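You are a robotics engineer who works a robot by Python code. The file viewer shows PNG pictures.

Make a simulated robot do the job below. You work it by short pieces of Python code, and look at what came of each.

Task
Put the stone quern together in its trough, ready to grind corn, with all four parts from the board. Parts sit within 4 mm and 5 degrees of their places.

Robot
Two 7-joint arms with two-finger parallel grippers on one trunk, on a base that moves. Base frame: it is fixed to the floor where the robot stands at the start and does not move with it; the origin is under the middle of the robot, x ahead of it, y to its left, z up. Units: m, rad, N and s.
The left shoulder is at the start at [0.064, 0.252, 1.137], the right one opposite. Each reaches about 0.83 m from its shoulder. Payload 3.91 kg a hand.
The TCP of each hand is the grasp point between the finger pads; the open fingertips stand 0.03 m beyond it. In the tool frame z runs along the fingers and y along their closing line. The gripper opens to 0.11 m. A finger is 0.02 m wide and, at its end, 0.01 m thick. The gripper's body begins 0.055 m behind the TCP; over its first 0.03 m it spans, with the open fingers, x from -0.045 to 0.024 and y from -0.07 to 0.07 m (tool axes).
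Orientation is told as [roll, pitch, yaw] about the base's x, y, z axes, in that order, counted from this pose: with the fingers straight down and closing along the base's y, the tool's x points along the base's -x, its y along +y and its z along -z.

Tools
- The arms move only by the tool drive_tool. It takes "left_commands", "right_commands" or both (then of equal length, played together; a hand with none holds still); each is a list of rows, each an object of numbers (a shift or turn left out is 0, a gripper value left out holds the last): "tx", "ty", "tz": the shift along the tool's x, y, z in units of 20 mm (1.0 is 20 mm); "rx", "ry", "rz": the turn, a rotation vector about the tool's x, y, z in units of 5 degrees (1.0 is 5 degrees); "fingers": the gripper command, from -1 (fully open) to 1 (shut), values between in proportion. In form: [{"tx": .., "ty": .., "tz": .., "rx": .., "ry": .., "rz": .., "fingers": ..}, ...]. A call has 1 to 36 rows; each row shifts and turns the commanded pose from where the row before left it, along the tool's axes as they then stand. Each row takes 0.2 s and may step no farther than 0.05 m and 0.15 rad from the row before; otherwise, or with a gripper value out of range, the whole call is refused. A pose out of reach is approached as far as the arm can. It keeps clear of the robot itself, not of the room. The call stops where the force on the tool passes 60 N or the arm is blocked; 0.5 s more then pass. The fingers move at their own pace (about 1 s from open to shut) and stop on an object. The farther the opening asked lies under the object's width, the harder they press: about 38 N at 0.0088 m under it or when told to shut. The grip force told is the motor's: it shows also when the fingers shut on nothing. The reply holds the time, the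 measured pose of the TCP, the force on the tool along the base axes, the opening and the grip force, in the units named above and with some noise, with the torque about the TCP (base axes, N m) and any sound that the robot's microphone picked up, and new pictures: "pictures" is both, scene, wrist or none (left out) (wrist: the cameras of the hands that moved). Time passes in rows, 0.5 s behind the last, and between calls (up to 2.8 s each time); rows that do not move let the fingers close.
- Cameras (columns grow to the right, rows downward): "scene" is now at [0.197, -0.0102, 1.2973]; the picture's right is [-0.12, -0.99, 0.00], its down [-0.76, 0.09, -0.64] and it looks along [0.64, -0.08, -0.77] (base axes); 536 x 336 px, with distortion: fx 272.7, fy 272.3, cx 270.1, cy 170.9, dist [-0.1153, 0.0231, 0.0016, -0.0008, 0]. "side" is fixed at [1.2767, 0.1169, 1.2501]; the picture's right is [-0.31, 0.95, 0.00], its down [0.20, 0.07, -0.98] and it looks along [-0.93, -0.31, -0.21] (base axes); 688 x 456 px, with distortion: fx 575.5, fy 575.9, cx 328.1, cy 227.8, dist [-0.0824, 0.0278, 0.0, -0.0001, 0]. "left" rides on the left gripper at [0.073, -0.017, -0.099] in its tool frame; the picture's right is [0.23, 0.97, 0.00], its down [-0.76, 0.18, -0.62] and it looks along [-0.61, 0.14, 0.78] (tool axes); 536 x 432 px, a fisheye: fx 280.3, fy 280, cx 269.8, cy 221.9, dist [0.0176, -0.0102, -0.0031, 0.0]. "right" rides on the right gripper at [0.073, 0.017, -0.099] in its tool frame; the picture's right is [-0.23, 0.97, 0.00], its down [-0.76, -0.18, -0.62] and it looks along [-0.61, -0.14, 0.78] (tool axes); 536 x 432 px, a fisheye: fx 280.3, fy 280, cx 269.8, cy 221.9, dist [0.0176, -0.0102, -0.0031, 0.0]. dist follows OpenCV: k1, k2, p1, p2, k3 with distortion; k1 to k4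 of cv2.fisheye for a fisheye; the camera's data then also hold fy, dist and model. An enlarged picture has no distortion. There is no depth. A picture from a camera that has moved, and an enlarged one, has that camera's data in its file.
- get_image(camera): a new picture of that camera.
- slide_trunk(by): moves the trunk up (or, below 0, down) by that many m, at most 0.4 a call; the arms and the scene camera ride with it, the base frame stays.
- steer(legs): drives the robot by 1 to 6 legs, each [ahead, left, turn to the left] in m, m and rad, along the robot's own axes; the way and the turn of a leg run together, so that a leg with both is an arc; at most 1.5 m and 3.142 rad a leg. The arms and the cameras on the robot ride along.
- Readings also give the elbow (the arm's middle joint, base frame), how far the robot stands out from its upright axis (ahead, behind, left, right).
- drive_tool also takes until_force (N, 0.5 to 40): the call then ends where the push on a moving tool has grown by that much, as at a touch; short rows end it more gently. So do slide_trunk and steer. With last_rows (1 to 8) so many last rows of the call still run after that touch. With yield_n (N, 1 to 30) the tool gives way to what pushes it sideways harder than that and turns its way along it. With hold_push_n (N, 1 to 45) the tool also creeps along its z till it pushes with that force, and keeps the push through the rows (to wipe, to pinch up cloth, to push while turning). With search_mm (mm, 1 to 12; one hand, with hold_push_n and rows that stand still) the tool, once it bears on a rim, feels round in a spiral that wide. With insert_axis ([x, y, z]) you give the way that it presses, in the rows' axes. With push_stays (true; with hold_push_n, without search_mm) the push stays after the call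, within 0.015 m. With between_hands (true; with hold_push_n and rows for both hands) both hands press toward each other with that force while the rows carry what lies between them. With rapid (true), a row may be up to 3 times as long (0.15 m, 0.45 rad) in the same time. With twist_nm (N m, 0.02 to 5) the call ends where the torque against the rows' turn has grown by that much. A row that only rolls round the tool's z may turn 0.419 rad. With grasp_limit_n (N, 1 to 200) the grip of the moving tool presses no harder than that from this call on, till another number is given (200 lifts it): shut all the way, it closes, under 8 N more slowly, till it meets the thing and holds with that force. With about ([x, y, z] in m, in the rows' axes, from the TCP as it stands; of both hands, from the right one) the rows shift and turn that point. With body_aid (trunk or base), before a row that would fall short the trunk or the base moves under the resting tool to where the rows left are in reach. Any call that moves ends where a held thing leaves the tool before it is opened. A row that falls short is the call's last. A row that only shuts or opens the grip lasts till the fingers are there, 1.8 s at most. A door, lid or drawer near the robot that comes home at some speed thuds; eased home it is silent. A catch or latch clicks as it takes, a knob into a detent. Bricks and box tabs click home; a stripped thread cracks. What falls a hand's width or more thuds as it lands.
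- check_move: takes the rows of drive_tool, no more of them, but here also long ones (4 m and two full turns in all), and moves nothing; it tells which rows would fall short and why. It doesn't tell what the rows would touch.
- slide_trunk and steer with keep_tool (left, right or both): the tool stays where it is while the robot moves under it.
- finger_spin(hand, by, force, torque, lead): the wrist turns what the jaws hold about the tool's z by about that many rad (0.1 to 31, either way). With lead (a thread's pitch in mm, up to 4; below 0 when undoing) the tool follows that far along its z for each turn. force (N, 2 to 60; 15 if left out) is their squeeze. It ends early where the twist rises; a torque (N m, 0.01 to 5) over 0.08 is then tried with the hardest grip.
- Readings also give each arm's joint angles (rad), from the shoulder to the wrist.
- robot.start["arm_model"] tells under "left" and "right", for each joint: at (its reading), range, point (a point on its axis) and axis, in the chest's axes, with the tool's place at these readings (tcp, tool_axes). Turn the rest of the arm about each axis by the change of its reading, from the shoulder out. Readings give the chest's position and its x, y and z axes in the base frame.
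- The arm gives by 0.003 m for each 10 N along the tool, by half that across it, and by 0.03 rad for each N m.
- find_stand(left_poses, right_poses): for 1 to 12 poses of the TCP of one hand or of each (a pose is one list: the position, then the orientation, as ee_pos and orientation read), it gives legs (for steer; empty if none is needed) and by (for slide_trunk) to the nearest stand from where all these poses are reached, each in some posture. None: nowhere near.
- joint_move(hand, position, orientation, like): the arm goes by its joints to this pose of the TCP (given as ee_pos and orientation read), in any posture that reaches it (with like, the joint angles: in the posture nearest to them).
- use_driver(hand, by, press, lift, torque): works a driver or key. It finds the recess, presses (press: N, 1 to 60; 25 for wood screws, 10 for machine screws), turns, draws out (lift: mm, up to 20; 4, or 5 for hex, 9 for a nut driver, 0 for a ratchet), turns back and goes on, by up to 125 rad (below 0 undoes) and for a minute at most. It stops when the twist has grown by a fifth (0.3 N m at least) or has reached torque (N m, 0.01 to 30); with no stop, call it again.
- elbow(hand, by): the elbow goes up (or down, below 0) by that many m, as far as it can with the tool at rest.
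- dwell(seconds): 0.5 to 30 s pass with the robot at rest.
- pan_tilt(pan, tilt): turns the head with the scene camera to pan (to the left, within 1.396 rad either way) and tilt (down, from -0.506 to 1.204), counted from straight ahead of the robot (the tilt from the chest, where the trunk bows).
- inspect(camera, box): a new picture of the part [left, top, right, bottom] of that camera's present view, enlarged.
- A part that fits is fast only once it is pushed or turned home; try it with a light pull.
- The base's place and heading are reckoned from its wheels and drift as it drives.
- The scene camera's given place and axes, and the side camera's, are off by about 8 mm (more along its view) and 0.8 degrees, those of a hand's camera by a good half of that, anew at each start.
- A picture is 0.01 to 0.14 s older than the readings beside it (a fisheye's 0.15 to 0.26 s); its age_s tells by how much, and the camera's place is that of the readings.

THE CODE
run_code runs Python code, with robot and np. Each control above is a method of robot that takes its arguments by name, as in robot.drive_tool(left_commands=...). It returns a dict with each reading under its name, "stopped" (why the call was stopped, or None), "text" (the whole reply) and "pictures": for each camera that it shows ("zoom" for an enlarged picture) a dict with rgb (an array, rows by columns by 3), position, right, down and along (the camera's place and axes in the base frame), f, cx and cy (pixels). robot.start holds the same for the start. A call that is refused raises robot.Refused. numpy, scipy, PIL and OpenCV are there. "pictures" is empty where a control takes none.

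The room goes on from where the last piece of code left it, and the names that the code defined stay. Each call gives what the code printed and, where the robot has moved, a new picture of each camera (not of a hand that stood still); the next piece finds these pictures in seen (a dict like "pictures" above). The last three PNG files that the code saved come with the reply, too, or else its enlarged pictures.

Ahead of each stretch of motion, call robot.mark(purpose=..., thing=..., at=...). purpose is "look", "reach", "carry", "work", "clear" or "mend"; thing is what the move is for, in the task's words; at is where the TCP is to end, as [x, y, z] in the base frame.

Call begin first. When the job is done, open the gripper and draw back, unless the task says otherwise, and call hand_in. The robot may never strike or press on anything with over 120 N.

Request:
begin()

```text
The code runs in /workdir/runs/start0.
t: 0.0
left_ee_pos: [0.4133, 0.1273, 1.1574]
left_orientation: [-0.001, -0.001, -0.001]
left_wrist_force: [0.2, -1.0, 0.5]
left_moment: [0.01, 0.03, 0.0]
left_opening: 0.1101
left_grasp_force: 0.0
left_joint angles: [2.234, 0.527, -1.138, 1.878, -1.22, 2.011, -1.674]
left_elbow: [0.3573, 0.3941, 1.2061]
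right_ee_pos: [0.327, -0.1611, 1.1585]
right_orientation: [0.0, -0.001, -0.001]
right_wrist_force: [-0.2, -0.3, 0.4]
right_moment: [-0.01, 0.01, 0.01]
right_opening: 0.1101
right_grasp_force: 0.1
right_joint angles: [2.222, 0.654, -1.007, 2.18, 2.121, -2.011, 1.693]
right_elbow: [0.3351, -0.4332, 1.2016]
trunk travel left (down, up): [-0.4, 0.114]
robot x, y, heading: [-0.0017, -0.0024, -0.001]
stands out: [0.463, 0.291, 0.468, 0.51]
chest position: [0.0465, 0.0005, 1.1452]
chest axes: [[0.8926, 0.0, -0.4508], [0.0, 1.0, 0.0], [0.4508, 0.0, 0.8926]]
head pan, tilt: [-0.122, 0.876]
at 0 s; pictures: scene, right, left, side
```

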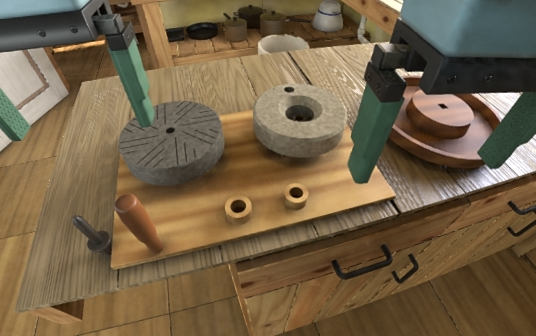

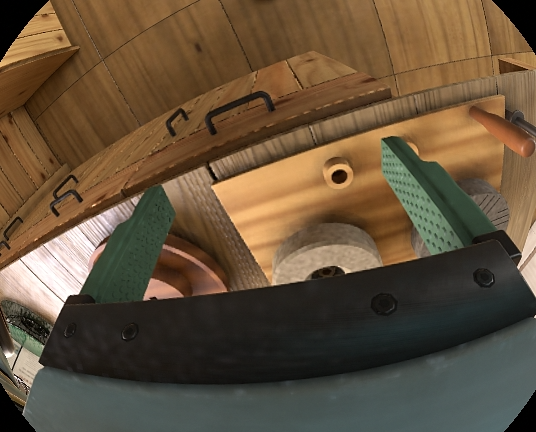

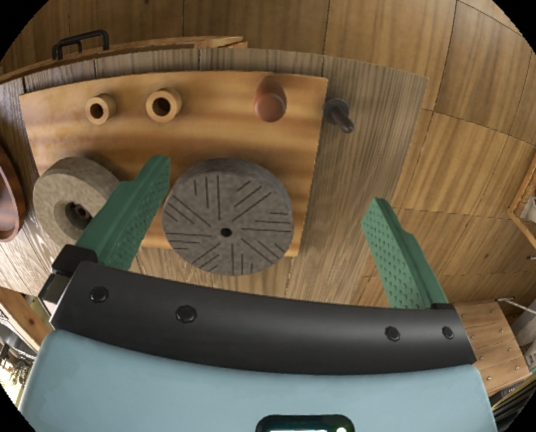

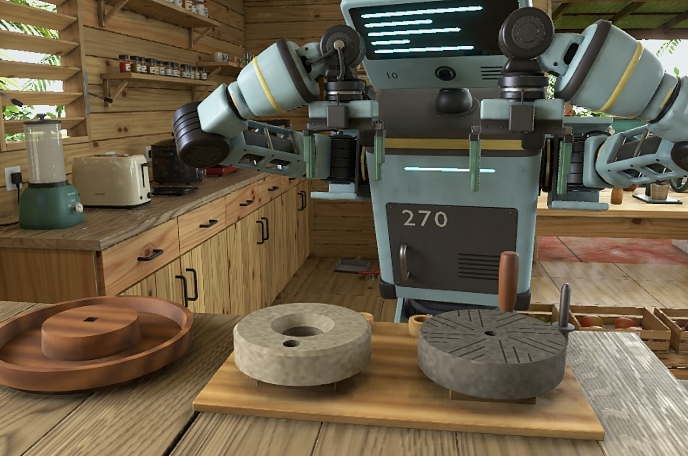

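```python
from PIL import Image
import cv2
def save(p,name):
    Image.fromarray(p['rgb']).save(name)
def zoom(cam,box,name):
    r=robot.inspect(camera=cam,box=box)
    p=r['pictures']['zoom']; save(p,name); return p
S0=robot.start['pictures']
for k,v in S0.items():
    print(k,{a:(np.round(b,4).tolist() if not isinstance(b,str) else b) for a,b in v.items() if a!='rgb'})
z1=zoom('scene',[50,170,210,290],'z1.png')
z2=zoom('side',[400,230,620,420],'z2.png')
z3=zoom('left',[230,50,390,170],'z3.png')
print({a:b for a,b in z1.items() if a!='rgb'}, z1['rgb'].shape)
print(robot.start['arm_model'])
```

```text
scene {'position': [0.197, -0.0102, 1.2973], 'right': [-0.1224, -0.9925, 0.0], 'down': [-0.7624, 0.094, -0.6403], 'along': [0.6355, -0.0784, -0.7681], 'f': 272.7, 'cx': 270.1, 'cy': 170.9, 'fy': 272.3, 'dist': [-0.1153, 0.0231, 0.0016, -0.0008, 0.0], 'model': 'radial', 'age_s': 0.021}
right {'position': [0.2553, -0.1449, 1.2577], 'right': [0.2276, 0.9738, 0.0013], 'down': [0.7614, -0.1787, 0.6231], 'along': [0.607, -0.1408, -0.7821], 'f': 280.3, 'cx': 269.8, 'cy': 221.9, 'fy': 280.0, 'dist': [0.0176, -0.0102, -0.0031, 0.0], 'model': 'fisheye', 'age_s': 0.185}
left {'position': [0.3396, 0.1103, 1.2557], 'right': [-0.2283, 0.9736, -0.0014], 'down': [0.7614, 0.1795, 0.623], 'along': [0.6068, 0.1411, -0.7822], 'f': 280.3, 'cx': 269.8, 'cy': 221.9, 'fy': 280.0, 'dist': [0.0176, -0.0102, -0.0031, 0.0], 'model': 'fisheye', 'age_s': 0.221}
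side {'position': [1.2767, 0.1169, 1.2501], 'right': [-0.314, 0.9494, 0.0], 'down': [0.198, 0.0655, -0.978], 'along': [-0.9286, -0.3071, -0.2086], 'f': 575.5, 'cx': 328.1, 'cy': 227.8, 'fy': 575.9, 'dist': [-0.0824, 0.0278, 0.0, -0.0001, 0.0], 'model': 'radial', 'age_s': 0.075}
{'position': array([ 0.197 , -0.0102,  1.2973]), 'right': array([-0.1224, -0.9925,  0.    ]), 'down': array([-0.7624,  0.094 , -0.6403]), 'along': array([ 0.6355, -0.0784, -0.7681]), 'f': 685.5, 'cx': 647.6, 'cy': 3.3, 'age_s': 0.021} (332, 536, 3)
{'left': {'at': [2.23367, 0.52657, -1.13848, 1.87763, -1.22068, 2.00992, -1.67412], 'range': [[-1.15192, 2.96706], [-0.40143, 2.56563], [-2.56563, 2.56563], [0.03491, 2.51327], [-2.86234, 2.86234], [-2.00713, 2.00713], [-3.00197, 3.00197]], 'point': [[0.02, 0.182, 0.0], [0.02, 0.252, 0.0], [0.088, 0.3022, 0.0531], [0.2499, 0.3957, 0.1954], [0.2596, 0.3145, 0.2576], [0.2369, 0.1265, 0.3457], [0.2617, 0.1264, 0.2966]], 'axis': [[0.0, -1.0, 0.0], [-0.6153, 0.0, 0.7883], [-0.6815, -0.5026, -0.532], [0.7247, -0.3623, -0.5861], [0.1088, 0.9001, -0.4219], [0.8877, 0.103, 0.4487], [-0.4511, 0.0004, 0.8925]], 'slides': [False, False, False, False, False, False, False], 'tcp': [0.3226, 0.1264, 0.1761], 'tool_axes': [[-0.8925, 0.0002, -0.4511], [0.0004, 1.0, -0.0003], [0.4511, -0.0004, -0.8925]]}, 'right': {'at': [2.2218, 0.6545, -1.00705, 2.17939, 2.1204, -2.00992, 1.69349], 'range': [[-1.15192, 2.96706], [-0.40143, 2.56563], [-2.56563, 2.56563], [0.03491, 2.51327], [-2.86234, 2.86234], [-2.00713, 2.00713], [-3.00197, 3.00197]], 'point': [[0.02, -0.182, 0.0], [0.02, -0.252, 0.0], [0.083, -0.3128, 0.048], [0.2326, -0.4345, 0.1821], [0.221, -0.3496, 0.239], [0.1603, -0.162, 0.3079], [0.1851, -0.162, 0.2588]], 'axis': [[0.0, -1.0, 0.0], [0.606, 0.0, -0.7955], [0.6311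, -0.6087, 0.4808], [-0.771, -0.4239, 0.4753], [-0.2906, 0.8982, 0.3297], [0.8859, 0.1225, 0.4474], [0.4507, 0.0001, -0.8927]], 'slides': [False, False, False, False, False, False, False], 'tcp': [0.246, -0.162, 0.1383], 'tool_axes': [[-0.8927, -0.0001, -0.4507], [-0.0001, 1.0, 0.0001], [0.4507, 0.0001, -0.8927]]}}
at 0 s; pictures: z1.png, z2.png, z3.png
```

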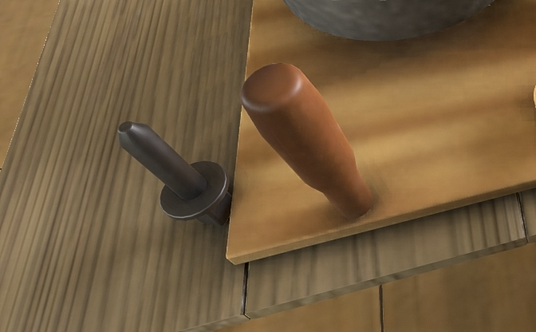

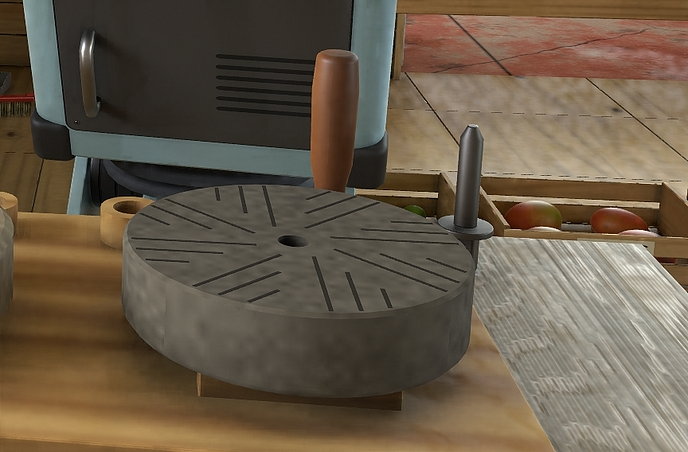

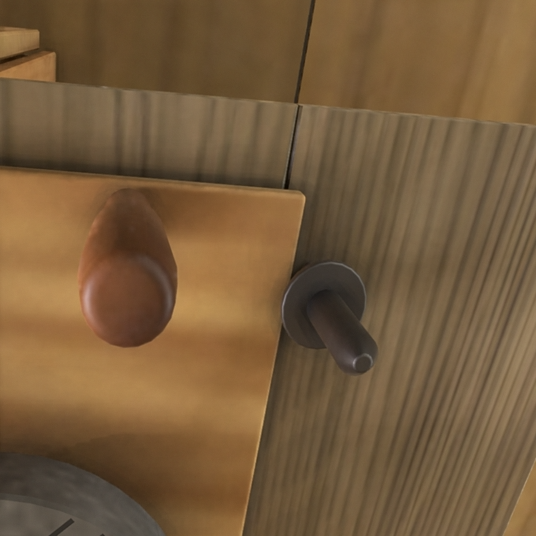

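```python
z4=zoom('side',[0,270,220,410],'z1.png')
z5=zoom('side',[210,280,400,410],'z2.png')
z6=zoom('scene',[230,70,370,170],'z3.png')
```

```text
at 0 s; pictures: z1.png, z2.png, z3.png
```

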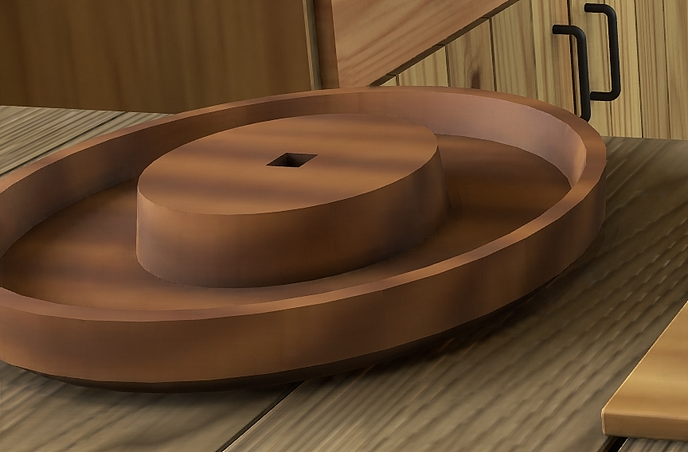

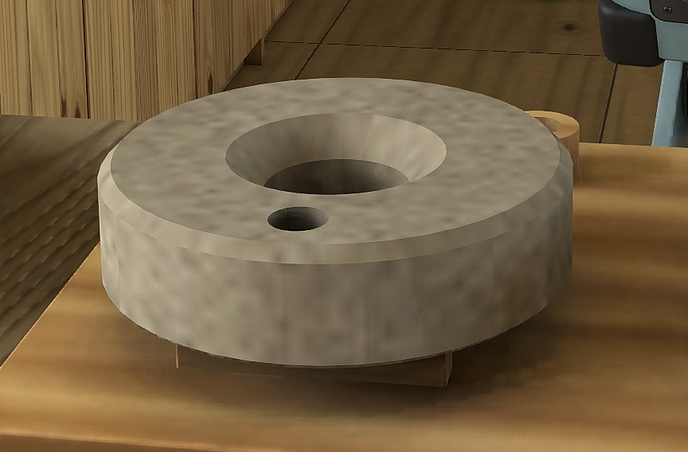

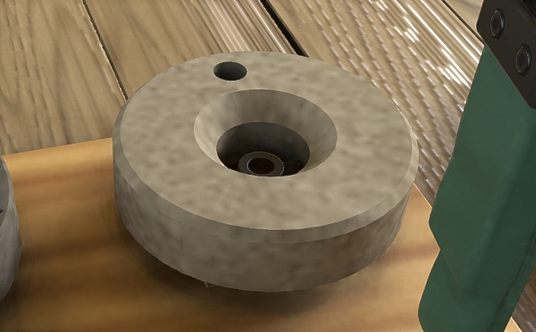

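```python
z7=zoom('scene',[376,60,526,180],'z1.png')
z8=zoom('left',[20,140,140,260],'z2.png')
z9=zoom('left',[150,140,310,290],'z3.png')
```

```text
at 0 s; pictures: z1.png, z2.png, z3.png
```

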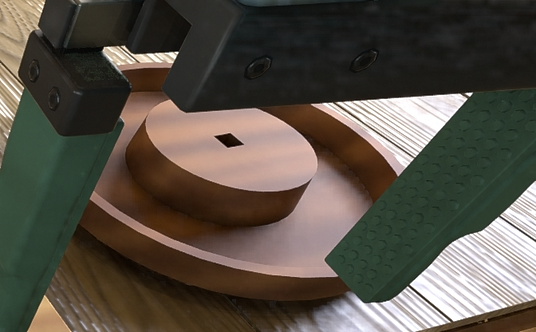

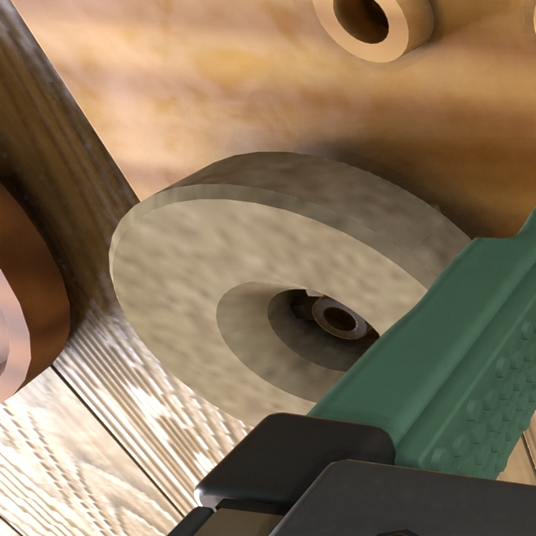

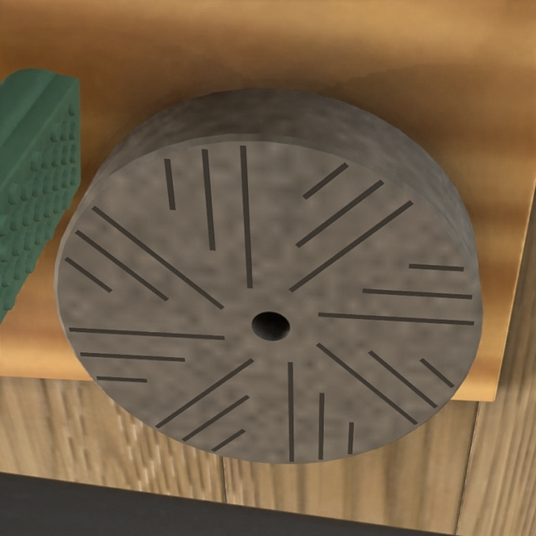

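```python
from scipy.spatial.transform import Rotation as Rot
from scipy.optimize import least_squares
np.set_printoptions(precision=4,suppress=True,linewidth=160)
def Kd(p):
    K=np.array([[p['f'],0,p['cx']],[0,p.get('fy',p['f']),p['cy']],[0,0,1.]])
    return K,np.array(p.get('dist',[0,0,0,0,0]),float),p.get('model','none')
def Rc(p): return np.array([p['right'],p['down'],p['along']],float).T
def ray(p,uv):
    K,d,m=Kd(p); a=np.array(uv,float).reshape(-1,1,2)
    if m=='fisheye': n=cv2.fisheye.undistortPoints(a,K,d[:4])
    else: n=cv2.undistortPointsIter(a,K,d,None,None,(3,50,1e-9))
    n=n.reshape(-1,2); v=np.c_[n,np.ones(len(n))]@Rc(p).T
    v/=np.linalg.norm(v,axis=1)[:,None]
    return v[0] if np.ndim(uv)==1 else v
def proj(p,X):
    K,d,m=Kd(p); X=np.array(X,float); Y=(X.reshape(-1,3)-np.array(p['position']))@Rc(p)
    if m=='fisheye': u=cv2.fisheye.projectPoints(Y.reshape(-1,1,3),np.zeros(3),np.zeros(3),K,d[:4])[0]
    else: u=cv2.projectPoints(Y.reshape(-1,1,3),np.zeros(3),np.zeros(3),K,d)[0]
    u=u.reshape(-1,2)
    return u[0] if X.ndim==1 else u
def onz(p,uv,z):
    v=ray(p,uv); o=np.array(p['position'])
    if v.ndim==1: return o+v*(z-o[2])/v[2]
    return o+v*((z-o[2])/v[:,2])[:,None]
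def tri(obs):
    A=np.zeros((3,3));b=np.zeros(3)
    for p,uv in obs:
        v=ray(p,uv);M=np.eye(3)-np.outer(v,v);A+=M;b+=M@np.array(p['position'])
    X=np.linalg.solve(A,b)
    return X,[round(float(np.linalg.norm(np.cross(X-np.array(p['position']),ray(p,uv)))),4) for p,uv in obs]
print('spindle tip',tri([(z1,(126,127)),(z2,(473,126)),(z3,(362,363))]))
print('collar',tri([(z1,(194,189)),(z2,(465,226)),(z3,(324,304))]))
print('handle top',tri([(z1,(272,86)),(z2,(337,53)),(z3,(127,302))]))
print('bed hole',tri([(S0['scene'],(170,130)),(z2,(293,241)),(z9,(270,325))]))
print('socket',tri([(z4,(292,160)),(z7,(229,140))]))
print('runner hole',tri([(z5,(298,218)),(z6,(230,71))]))
print('runner eye',tri([(z5,(336,153)),(z6,(265,132))]))
print('bush',tri([(z8,(339,318)),(z6,(261,164))]))
print('board corner',tri([(z1,(226,258)),(z3,(305,192))]))
print('board corner far right',tri([(S0['side'],(604,431)),(z9,(496,400))]))
print('board corner near right',tri([(S0['scene'],(395,196)),(S0['left'],(19,96)),(S0['right'],(212,185))]))
```

```text
spindle tip (array([0.4017, 0.2087, 0.9991]), [0.015, 0.0104, 0.0079])
collar (array([0.4015, 0.2098, 0.9314]), [0.0153, 0.0104, 0.0082])
handle top (array([0.392 , 0.1252, 1.0354]), [0.0135, 0.0106, 0.0065])
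bed hole (array([0.5813, 0.1102, 0.9775]), [0.0128, 0.0108, 0.0039])
socket (array([ 0.6363, -0.463 ,  0.942 ]), [0.0016, 0.0016])
runner hole (array([ 0.6875, -0.1175,  0.9723]), [0.0067, 0.0067])
runner eye (array([ 0.6232, -0.1281,  0.9706]), [0.0065, 0.0065])
bush (array([ 0.6144, -0.1208,  0.9551]), [0.0045, 0.0045])
board corner (array([0.3677, 0.1974, 0.914 ]), [0.0115, 0.0115])
board corner far right (array([0.6676, 0.2328, 0.9127]), [0.0052, 0.0052])
board corner near right (array([ 0.4512, -0.2806,  0.8907]), [0.0069, 0.008, 0.0023])
at 0 s; pictures: none, as the robot has not moved
```

```python
def grid(imgs,name,cols=2):
    h=max(i.shape[0] for i in imgs);w=max(i.shape[1] for i in imgs)
    rows=(len(imgs)+cols-1)//cols
    G=np.zeros((rows*h,cols*w,3),np.uint8)
    for k,i in enumerate(imgs):
        G[(k//cols)*h:(k//cols)*h+i.shape[0],(k%cols)*w:(k%cols)*w+i.shape[1]]=i
    Image.fromarray(G).save(name)
def Z(cam,box):
    return robot.inspect(camera=cam,box=box)['pictures']['zoom']
R0=np.diag([-1.,1,-1])
def Rt(o): return Rot.from_euler('xyz',o).as_matrix()@R0
def ori(R): return Rot.from_matrix(R@R0).as_euler('xyz')
st=robot.start
print([k for k in st.keys()])
def tips(pos,o,op):
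    R=Rt(o);return np.array([np.array(pos)+R@np.array([sx*0.01,sy*(op/2+t),0.03]) for sy in(-1,1) for sx in(-1,1) for t in (0,0.01)])
def mark(p,X,col=(255,0,0),img=None):
    im=p['rgb'].copy() if img is None else img
    for u in proj(p,np.array(X).reshape(-1,3)):
        if np.all(np.abs(u)<5000): cv2.circle(im,(int(round(u[0]*16)),int(round(u[1]*16))),24,col,-1,cv2.LINE_AA,4)
    return im
TL=tips(st['left_ee_pos'],st['left_orientation'],0.11);TR=tips(st['right_ee_pos'],st['right_orientation'],0.11)
fl1=Z('left',[115,130,205,220]);fl2=Z('left',[340,175,430,265])
fr1=Z('right',[110,165,200,255]);fr2=Z('right',[355,115,445,205])
grid([mark(fl1,TL),mark(fl2,TL),mark(fr1,TR),mark(fr2,TR)],'g1.png')
fs1=Z('side',[290,110,405,200]);fs2=Z('side',[455,110,570,200])
grid([mark(fs1,TR),mark(fs2,TL)],'g2.png')
fc1=Z('scene',[0,90,90,150]);fc2=Z('scene',[100,80,190,140]);fc3=Z('scene',[320,135,410,195]);fc4=Z('scene',[446,120,536,180])
grid([mark(fc1,TL),mark(fc2,TL),mark(fc3,TR),mark(fc4,TR)],'g3.png')
print(fs1['rgb'].shape,fc1['rgb'].shape,fl1['rgb'].shape)
```

```text
['stopped', 'text', 't', 'left_ee_pos', 'left_orientation', 'left_wrist_force', 'left_moment', 'left_opening', 'left_grasp_force', 'left_joint angles', 'left_elbow', 'right_ee_pos', 'right_orientation', 'right_wrist_force', 'right_moment', 'right_opening', 'right_grasp_force', 'right_joint angles', 'right_elbow', 'trunk travel left (down, up)', 'robot x, y, heading', 'stands out', 'chest position', 'chest axes', 'head pan, tilt', 'pictures', 'arm_model']
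(452, 688, 3) (332, 536, 3) (536, 536, 3)
at 0 s; pictures: g1.png, g2.png, g3.png
```

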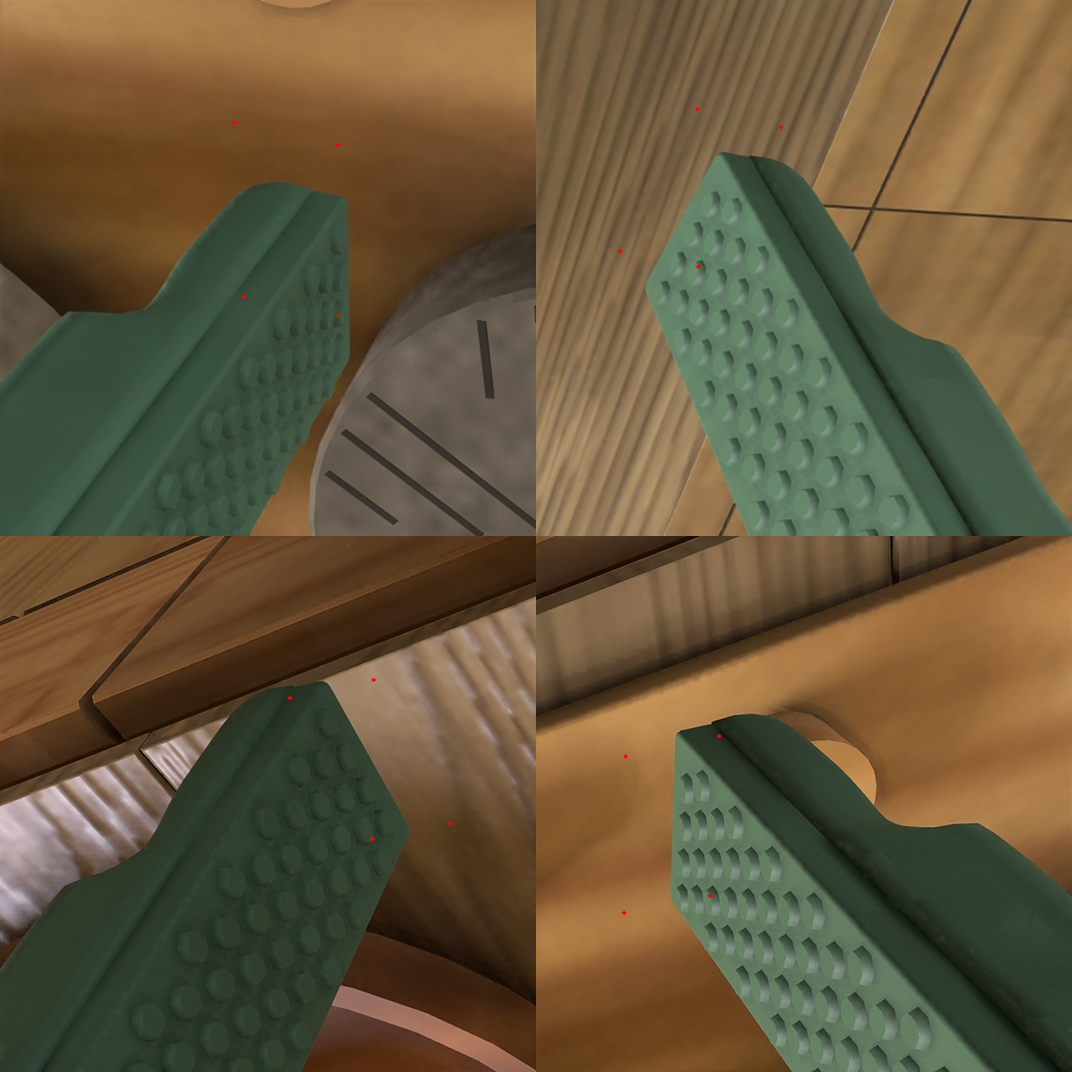

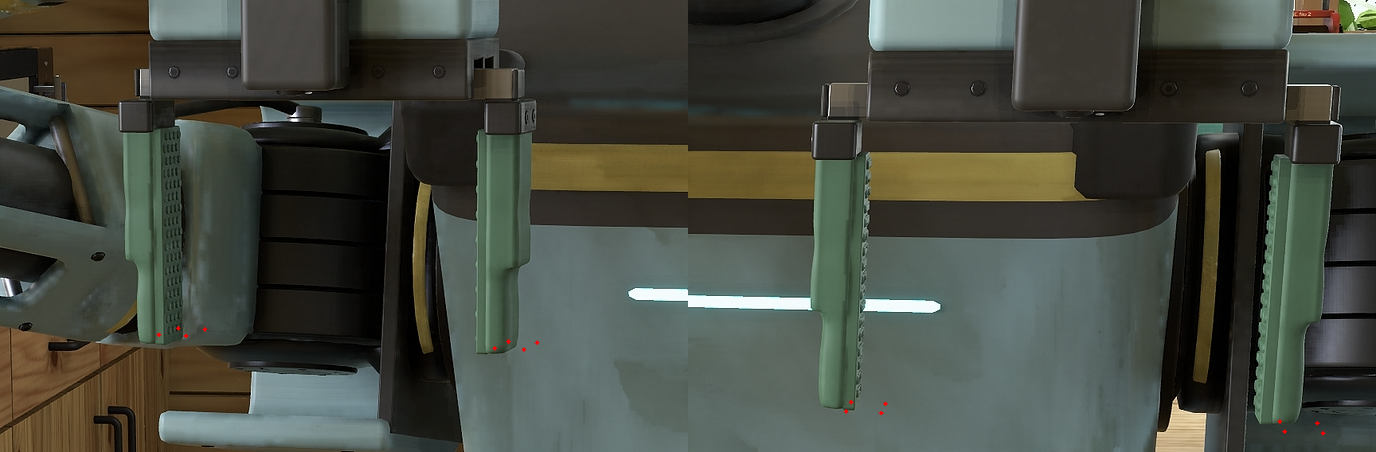

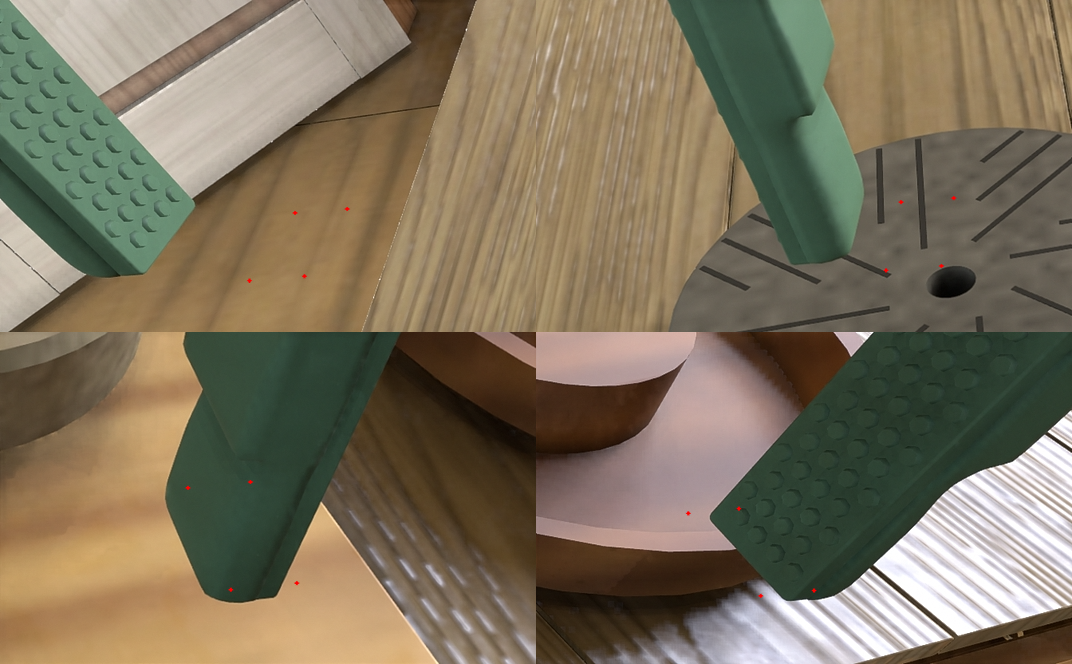

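```python
CAMS=['scene','side','left','right']
CAL={c:np.zeros(6) for c in CAMS}
def fix(p,c,cal=None):
    d=(cal or CAL)[c]; R=Rc(p); q=dict(p)
    U,_,Vt=np.linalg.svd(R); R=U@Vt
    R2=R@Rot.from_rotvec(d[:3]).as_matrix()
    q['position']=np.array(p['position'])+R@d[3:]; q['right'],q['down'],q['along']=R2.T
    return q
HP={h:(np.array(st[h+'_ee_pos']),Rt(st[h+'_orientation'])) for h in('left','right')}
# (cam,pic,uv,handpose,sx,sy)
FO=[('left',fl1,(346,199),'left',1,-1),('left',fl1,(349,358),'left',-1,-1),('left',fl2,(185,153),'left',1,1),('left',fl2,(110,289),'left',-1,1),
('right',fr1,(328,147),'right',1,-1),('right',fr1,(409,294),'right',-1,-1),('right',fr2,(142,195),'right',1,1),('right',fr2,(136,367),'right',-1,1),
('side',fs1,(164,344),'right',-1,-1),('side',fs1,(477,353),'right',-1,1),('side',fs2,(167,409),'left',-1,-1),('side',fs2,(574,423),'left',-1,1),
('scene',fc1,(145,274),'left',1,1),('scene',fc1,(195,204),'left',-1,1),('scene',fc2,(254,263),'left',1,-1),('scene',fc3,(277,265),'right',1,1),('scene',fc4,(251,268),'right',1,-1),('scene',fc4,(174,185),'right',-1,-1)]
PO={'sptip':[('scene',z1,(125,126)),('side',z2,(473,126)),('left',z3,(362,363))],
'htop':[('scene',z1,(272,85)),('side',z2,(337,52)),('left',z3,(127,303))],
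'bedhole':[('scene',fc2,(415,281)),('side',z2,(293,241)),('left',z9,(270,326))],
'socket':[('side',z4,(292,160)),('scene',z7,(229,140))],
'rhole':[('side',z5,(298,218)),('scene',z6,(230,71))],
'bush':[('left',z8,(339,318)),('scene',z6,(261,164))],
'bc1':[('scene',z1,(226,258)),('left',z3,(305,192))],
}
a=Z('scene',[350,165,440,225]);b=Z('left',[0,60,90,150]);c=Z('right',[170,140,260,230]);d=Z('right',[295,130,385,220])
grid([a['rgb'],b['rgb'],c['rgb'],d['rgb']],'g1.png')
e=Z('scene',[215,175,315,237]);f=Z('left',[80,60,190,170]);g=Z('right',[446,80,536,170]);h_=Z('scene',[115,95,225,165])
grid([e['rgb'],f['rgb'],g['rgb'],h_['rgb']],'g2.png')
i_=Z('side',[430,285,545,361]);j_=Z('left',[175,170,285,280]);k_=Z('side',[540,380,655,456]);l_=Z('side',[160,370,275,446])
grid([i_['rgb'],j_['rgb'],k_['rgb'],l_['rgb']],'g3.png')
ZA=dict(a=a,b=b,c=c,d=d,e=e,f=f,g=g,h=h_,i=i_,j=j_,k=k_,l=l_)
```

```text
at 0 s; pictures: g1.png, g2.png, g3.png
```

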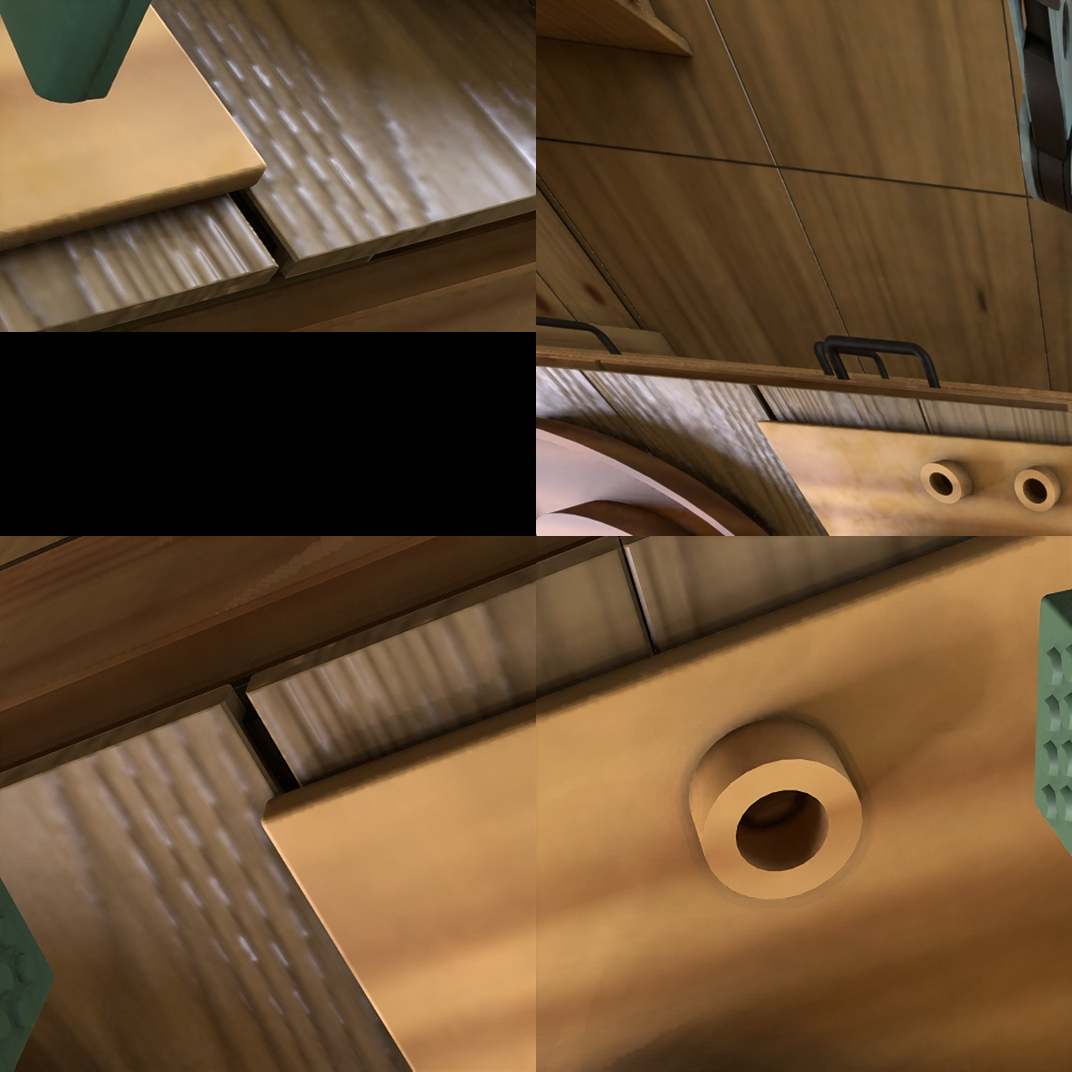

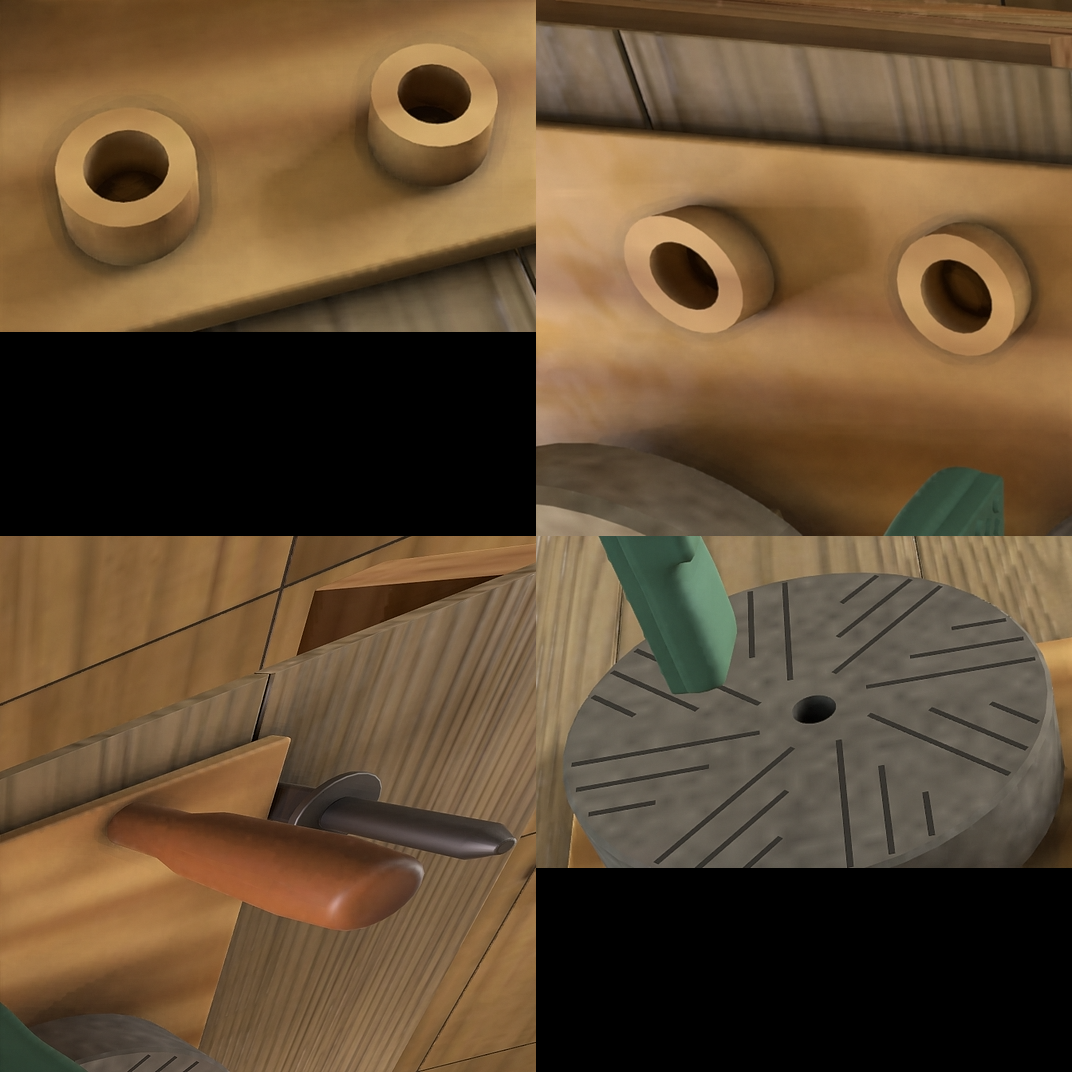

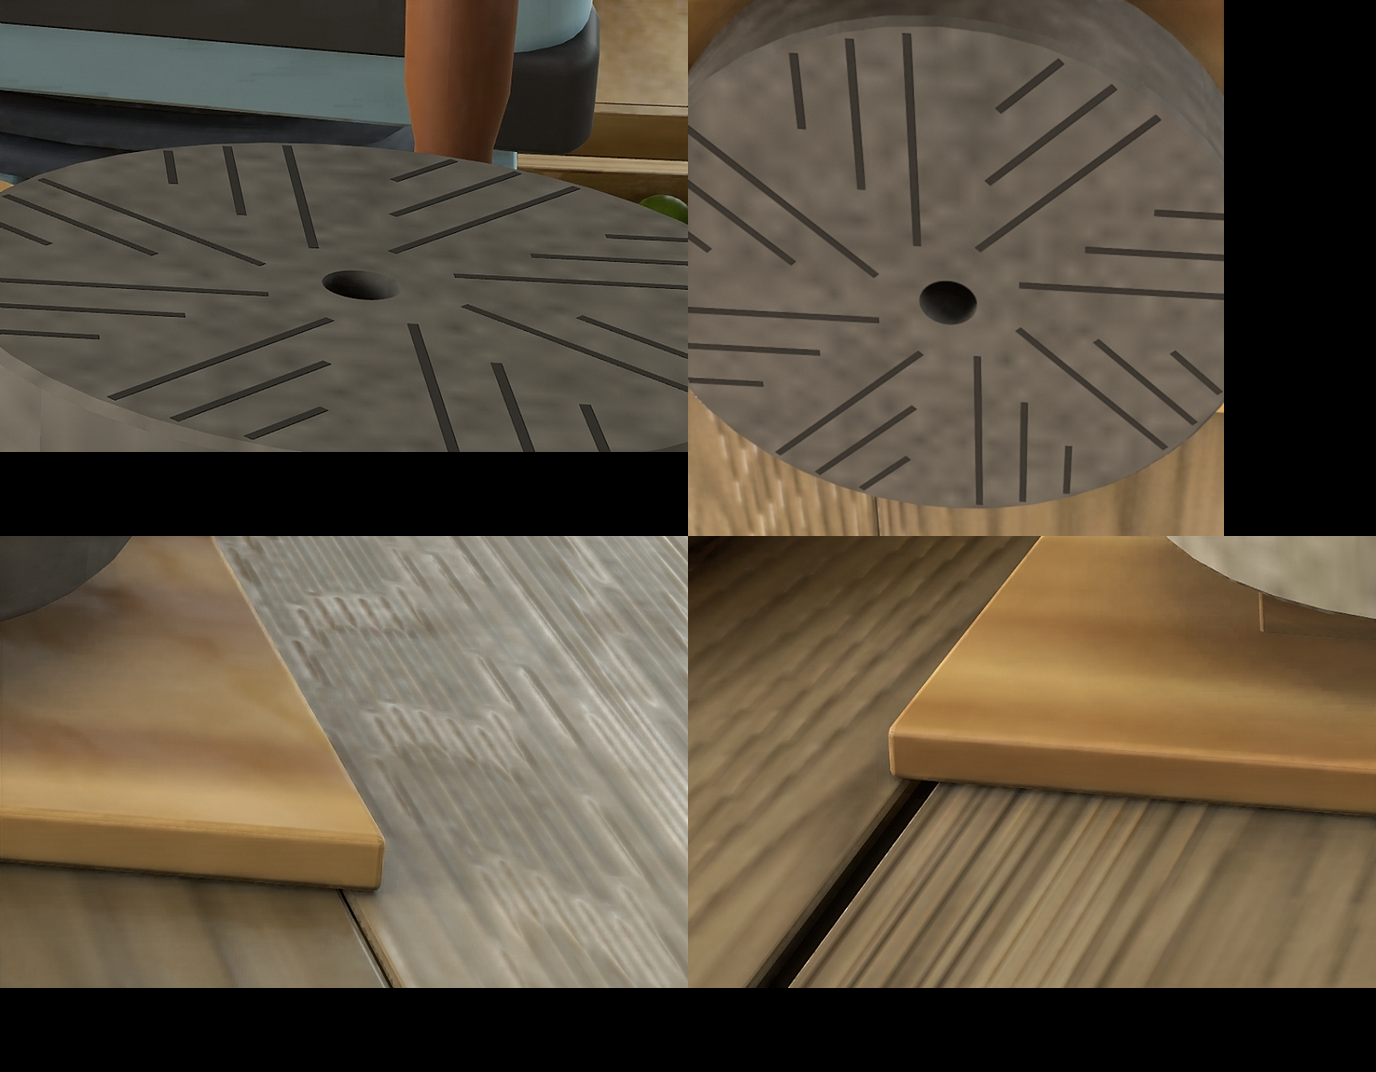

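```python
A=ZA
PO['ringA']=[('scene',A['e'],(434,94)),('left',A['f'],(148,275)),('right',A['d'],(246,294))]
PO['ringB']=[('scene',A['e'],(126,166)),('left',A['f'],(420,296))]
PO['bc2']=[('scene',A['a'],(265,168)),('left',A['b'],(221,421)),('right',A['c'],(263,285))]
PO['bc1'].append(('right',A['g'],(291,202)))
PO['sptip'].append(('right',A['g'],(507,308)))
PO['bc3']=[('side',A['k'],(383,304)),('left',z9,(496,400))]
for n,l,s,c in [('G1',(113,128),(173,183),(390,256)),('G2',(380,447),(585,405),(216,121)),('G3',(75,384),(99,337),(415,92)),('G4',(466,213),(606,236),(119,267)),('G5',(310,110),(394,180),(244,302)),('G6',(220,459),(324,409),(306,66)),('bedhole',(260,302.5),(361,285),(278.5,173))]:
    PO[n]=[('left',A['j'],l),('side',A['i'],s),('scene',A['h'],c)]
FO=[(c,p,uv,HP[h] if isinstance(h,str) else h,sx,sy) for c,p,uv,h,sx,sy in FO]
def angres(p,uv,X):
    v=ray(p,uv); d=X-np.array(p['position']); d/=np.linalg.norm(d)
    return np.cross(v,d)
_rc={}
def camray(p,uv):
    k=(id(p),tuple(uv))
    if k not in _rc:
        U,_,Vt=np.linalg.svd(Rc(p)); _rc[k]=(ray(p,uv)@Rc(p),U@Vt,np.array(p['position'],float),p)
    return _rc[k][:3]
def obsres(c,p,uv,X,cal,Rs):
    v,R,o=camray(p,uv)
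    d=Rs[c].T@(R.T@(X-o)-cal[c][3:]); n=np.linalg.norm(d)
    return np.cross(v,d/n),n
def BA(verbose=True,sameZ=()):
    global CAL,PTS,FING
    names=list(PO)
    X0=[tri([(fix(p,c),uv) for c,p,uv in PO[n]])[0] for n in names]
    x0=np.r_[np.concatenate([CAL[c] for c in CAMS]),[0.01,0.056,0.03,0],np.concatenate(X0)]
    def res(x,rep=False):
        cal={c:x[6*i:6*i+6] for i,c in enumerate(CAMS)};Rs={c:Rot.from_rotvec(cal[c][:3]).as_matrix() for c in CAMS}
        fg=x[24:28];P=x[28:].reshape(-1,3);r=[]
        for c in CAMS:
            s=1 if c in('scene','side') else 0.6
            r+=list(cal[c][:3]/(0.01*s))+list(cal[c][3:]/(np.array([0.006,0.006,0.01])*s))
        r+=list((fg-[0.01,0.056,0.03,0])/[0.001,0.001,0.001,0.0003])
        for c,p,uv,(hp,hR),sx,sy in FO:
            X=hp+hR@np.array([sx*fg[0]+fg[3],sy*fg[1],fg[2]])
            e,n=obsres(c,p,uv,X,cal,Rs); r+=list(e*n/0.0006)
            if rep: print('F',c,round(np.linalg.norm(e)*n*1000,2),end='; ')
        for nm,X in zip(names,P):
            for c,p,uv in PO[nm]:
                e,n=obsres(c,p,uv,X,cal,Rs); r+=list(e*n/(0.0004+0.0006*n))
            if rep: print('\n',nm,X,[round(np.linalg.norm(obsres(c,p,uv,X,cal,Rs)[0])*obsres(c,p,uv,X,cal,Rs)[1]*1000,2) for c,p,uv in PO[nm]],end='')
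        for g in sameZ:
            zz=np.array([P[names.index(n)][2] for n in g]); r+=list((zz-zz.mean())/0.0004)
        return np.array(r)
    s=least_squares(res,x0,loss='soft_l1',f_scale=2.0,x_scale=0.001)
    x=s.x;CAL={c:x[6*i:6*i+6] for i,c in enumerate(CAMS)};FING=x[24:28];PTS=dict(zip(names,x[28:].reshape(-1,3)))
    if verbose:
        res(x,True);print();print(CAL,FING,s.cost)
SZ=[['G1','G2','G3','G4','G5','G6','bedhole'],['bc1','bc2','bc3'],['ringA','ringB']]
BA(sameZ=SZ)
```

```text
F left 0.06; F left 0.21; F left 0.12; F left 0.03; F right 0.26; F right 0.14; F right 0.2; F right 0.4; F side 0.18; F side 0.25; F side 0.25; F side 0.09; F scene 0.06; F scene 0.32; F scene 0.19; F scene 0.42; F scene 0.27; F scene 0.04; 
 sptip [0.4067 0.2045 0.9936] [np.float64(0.46), np.float64(0.41), np.float64(0.47), np.float64(0.81)]
 htop [0.395  0.1209 1.0317] [np.float64(0.78), np.float64(0.97), np.float64(0.56)]
 bedhole [0.5827 0.1036 0.9739] [np.float64(0.16), np.float64(0.08), np.float64(0.26)]
 socket [ 0.6316 -0.4641  0.9486] [np.float64(0.03), np.float64(0.02)]
 rhole [ 0.6808 -0.1239  0.9746] [np.float64(0.14), np.float64(0.12)]
 bush [ 0.6156 -0.1325  0.9508] [np.float64(0.56), np.float64(0.65)]
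 bc1 [0.3732 0.1875 0.9073] [np.float64(0.43), np.float64(0.66), np.float64(0.65)]
 ringA [ 0.4555 -0.0969  0.9301] [np.float64(0.15), np.float64(0.04), np.float64(0.14)]
 ringB [ 0.4416 -0.0032  0.9301] [np.float64(0.11), np.float64(0.1)]
 bc2 [ 0.4423 -0.2742  0.9072] [np.float64(0.47), np.float64(0.23), np.float64(0.22)]
 bc3 [0.6676 0.2322 0.9072] [np.float64(0.69), np.float64(0.41)]
 G1 [0.5324 0.0597 0.9739] [np.float64(0.06), np.float64(0.08), np.float64(0.08)]
 G2 [0.6318 0.1467 0.9736] [np.float64(1.24), np.float64(0.78), np.float64(14.13)]
 G3 [0.6266 0.0538 0.974 ] [np.float64(0.23), np.float64(0.19), np.float64(0.44)]
 G4 [0.5387 0.1538 0.9739] [np.float64(0.15), np.float64(0.19), np.float64(0.29)]
 G5 [0.5159 0.1082 0.9739] [np.float64(0.13), np.float64(0.15), np.float64(0.21)]
 G6 [0.6497 0.0993 0.974 ] [np.float64(0.11), np.float64(0.28), np.float64(0.34)]
{'scene': array([0.0137, 0.0161, 0.0016, 0.0053, 0.0007, 0.0175]), 'side': array([ 0.0029,  0.0041,  0.0129,  0.0015, -0.    , -0.0031]), 'left': array([ 0.0051, -0.0091,  0.0069, -0.0005, -0.0038, -0.0004]), 'right': array([ 0.0002, -0.0019,  0.0028,  0.0001, -0.0009,  0.0113])} [ 0.0096  0.0558  0.0295 -0.    ] 64.70811717103604
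at 0 s; pictures: none, as the robot has not moved
```

```python
PO['G2']=PO['G2'][:2]
BA(verbose=False,sameZ=SZ);print(CAL)
from scipy.ndimage import map_coordinates,gaussian_filter
def circ(c,r,n=120,a0=0,a1=2*np.pi,ax=None):
    t=np.linspace(a0,a1,n,endpoint=False)
    P=r*np.c_[np.cos(t),np.sin(t),0*t]
    if ax is not None:
        ax=np.array(ax)/np.linalg.norm(ax); k=np.cross([0,0,1.],ax); s=np.linalg.norm(k)
        if s>1e-9: P=Rot.from_rotvec(k/s*np.arctan2(s,ax[2])).apply(P)
    return np.array(c)+P
def draw(p,curves,img=None,cols=[(255,0,0),(0,255,0),(0,128,255),(255,255,0),(255,0,255),(0,255,255)],rad=12):
    im=p['rgb'].copy() if img is None else img
    for k,C in enumerate(curves):
        for u in proj(p,np.array(C).reshape(-1,3)):
            if np.all(np.abs(u)<5000): cv2.circle(im,(int(round(u[0]*16)),int(round(u[1]*16))),rad,cols[k%len(cols)],-1,cv2.LINE_AA,4)
    return im
def rad_at(p,uv,c):
    X=onz(p,uv,c[2]);return np.linalg.norm((X-c)[...,:2],axis=-1)
def z_at(p,uv,c,r,near=True):
    v=ray(p,uv);o=np.array(p['position']);d=(o-c)[:2];a=v[:2]@v[:2];b=d@v[:2];cc=d@d-r*r
    t=(-b-(1 if near else -1)*np.sqrt(max(b*b-a*cc,0)))/a
    return (o+t*v)[2]
B=PTS['bedhole']
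print('bed top r',rad_at(fix(z9,'left'),[(250,141),(482,310),(290,463),(58,290)],B), 'hole',rad_at(fix(A['j'],'left'),[(231,301),(289,304)],B),rad_at(fix(A['i'],'side'),[(322,282),(400,288)],B))
print('bed side z',[z_at(fix(z2,'side'),uv,B,0.0875) for uv in [(330,318),(330,396)]], z_at(fix(z9,'left'),(265,88),B,0.0875))
Rn=tri([(fix(z5,'side'),(336,152)),(fix(z6,'scene'),(265,131))]);print(Rn)
Rn=Rn[0];Rn[2]=PTS['rhole'][2]
print('runner r',rad_at(fix(z5,'side'),[(110,162),(561,152)],Rn),rad_at(fix(z5,'side'),[(226,155),(447,152)],Rn),rad_at(fix(z5,'side'),[(267,218),(329,218)],PTS['rhole']))
So=PTS['socket']
print('ped',rad_at(fix(z4,'side'),[(137,186),(439,143)],So))
print('socket corners',onz(fix(z4,'side'),[(266,165),(284,153),(317,155),(299,167)],So[2]),onz(fix(z7,'scene'),[(214,137),(231,133),(244,144),(227,148)],So[2]))
```

```text
{'scene': array([0.0116, 0.018 , 0.0017, 0.0046, 0.0003, 0.0174]), 'side': array([ 0.0029,  0.0041,  0.0129,  0.0014,  0.0001, -0.0035]), 'left': array([ 0.0055, -0.0087,  0.0077, -0.0006, -0.0038, -0.0006]), 'right': array([ 0.0017, -0.0026,  0.0028,  0.0002, -0.0007,  0.0112])}
bed top r [0.0877 0.0895 0.0873 0.0874] hole [0.0081 0.0083] [0.0079 0.008 ]
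bed side z [np.float64(0.9712445325265107), np.float64(0.9313215885808523)] 0.9292313851203735
(array([ 0.6172, -0.1335,  0.9737]), [0.0, 0.0])
runner r [0.085  0.0853] [0.0416 0.0422] [0.0108 0.0109]
ped [0.0682 0.0685]
socket corners [[ 0.6402 -0.4725  0.9482]
 [ 0.6242 -0.4755  0.9482]
 [ 0.6219 -0.4577  0.9482]
 [ 0.6379 -0.455   0.9482]] [[ 0.6366 -0.4543  0.9482]
 [ 0.6404 -0.4724  0.9482]
 [ 0.6241 -0.4744  0.9482]
 [ 0.6205 -0.4566  0.9482]]
at 0 s; pictures: none, as the robot has not moved
```

```python
def zoomat(cam,X,w=None,full=None):
    full=full or CUR[cam]
    u=proj(fix(full,cam),X);H,W=full['rgb'].shape[:2];w=w or W/6
    h=w*H/W
    x0=min(max(u[0]-w/2,0),W-w);y0=min(max(u[1]-h/2,0),H-h)
    return Z(cam,[int(x0),int(y0),int(x0+w),int(y0+h)])
CUR=dict(S0)
sp=PTS['sptip']
def up(im,k=2,g=1.0):
    im=cv2.resize(im,None,fx=k,fy=k,interpolation=cv2.INTER_CUBIC)
    return (255*(im/255.)**g).astype(np.uint8)
s1=zoomat('scene',[sp[0],sp[1],0.925],w=50);s2=zoomat('right',[sp[0],sp[1],0.925],w=44);s3=zoomat('side',[sp[0],sp[1],0.945],w=130);s4=zoomat('left',[sp[0],sp[1],0.935],w=50)
Image.fromarray(up(s1['rgb'],2,0.6)).save('g1.png');grid([up(s2['rgb'],1,0.6),up(s4['rgb'],1,0.6)],'g2.png');Image.fromarray(up(s3['rgb'],1,0.7)).save('g3.png')
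print(s1['f'],s2['f'],s3['f'],s4['f'])
```

```text
2491.4 1075.8 2904.3 1999.5
at 0 s; pictures: g1.png, g2.png, g3.png
```

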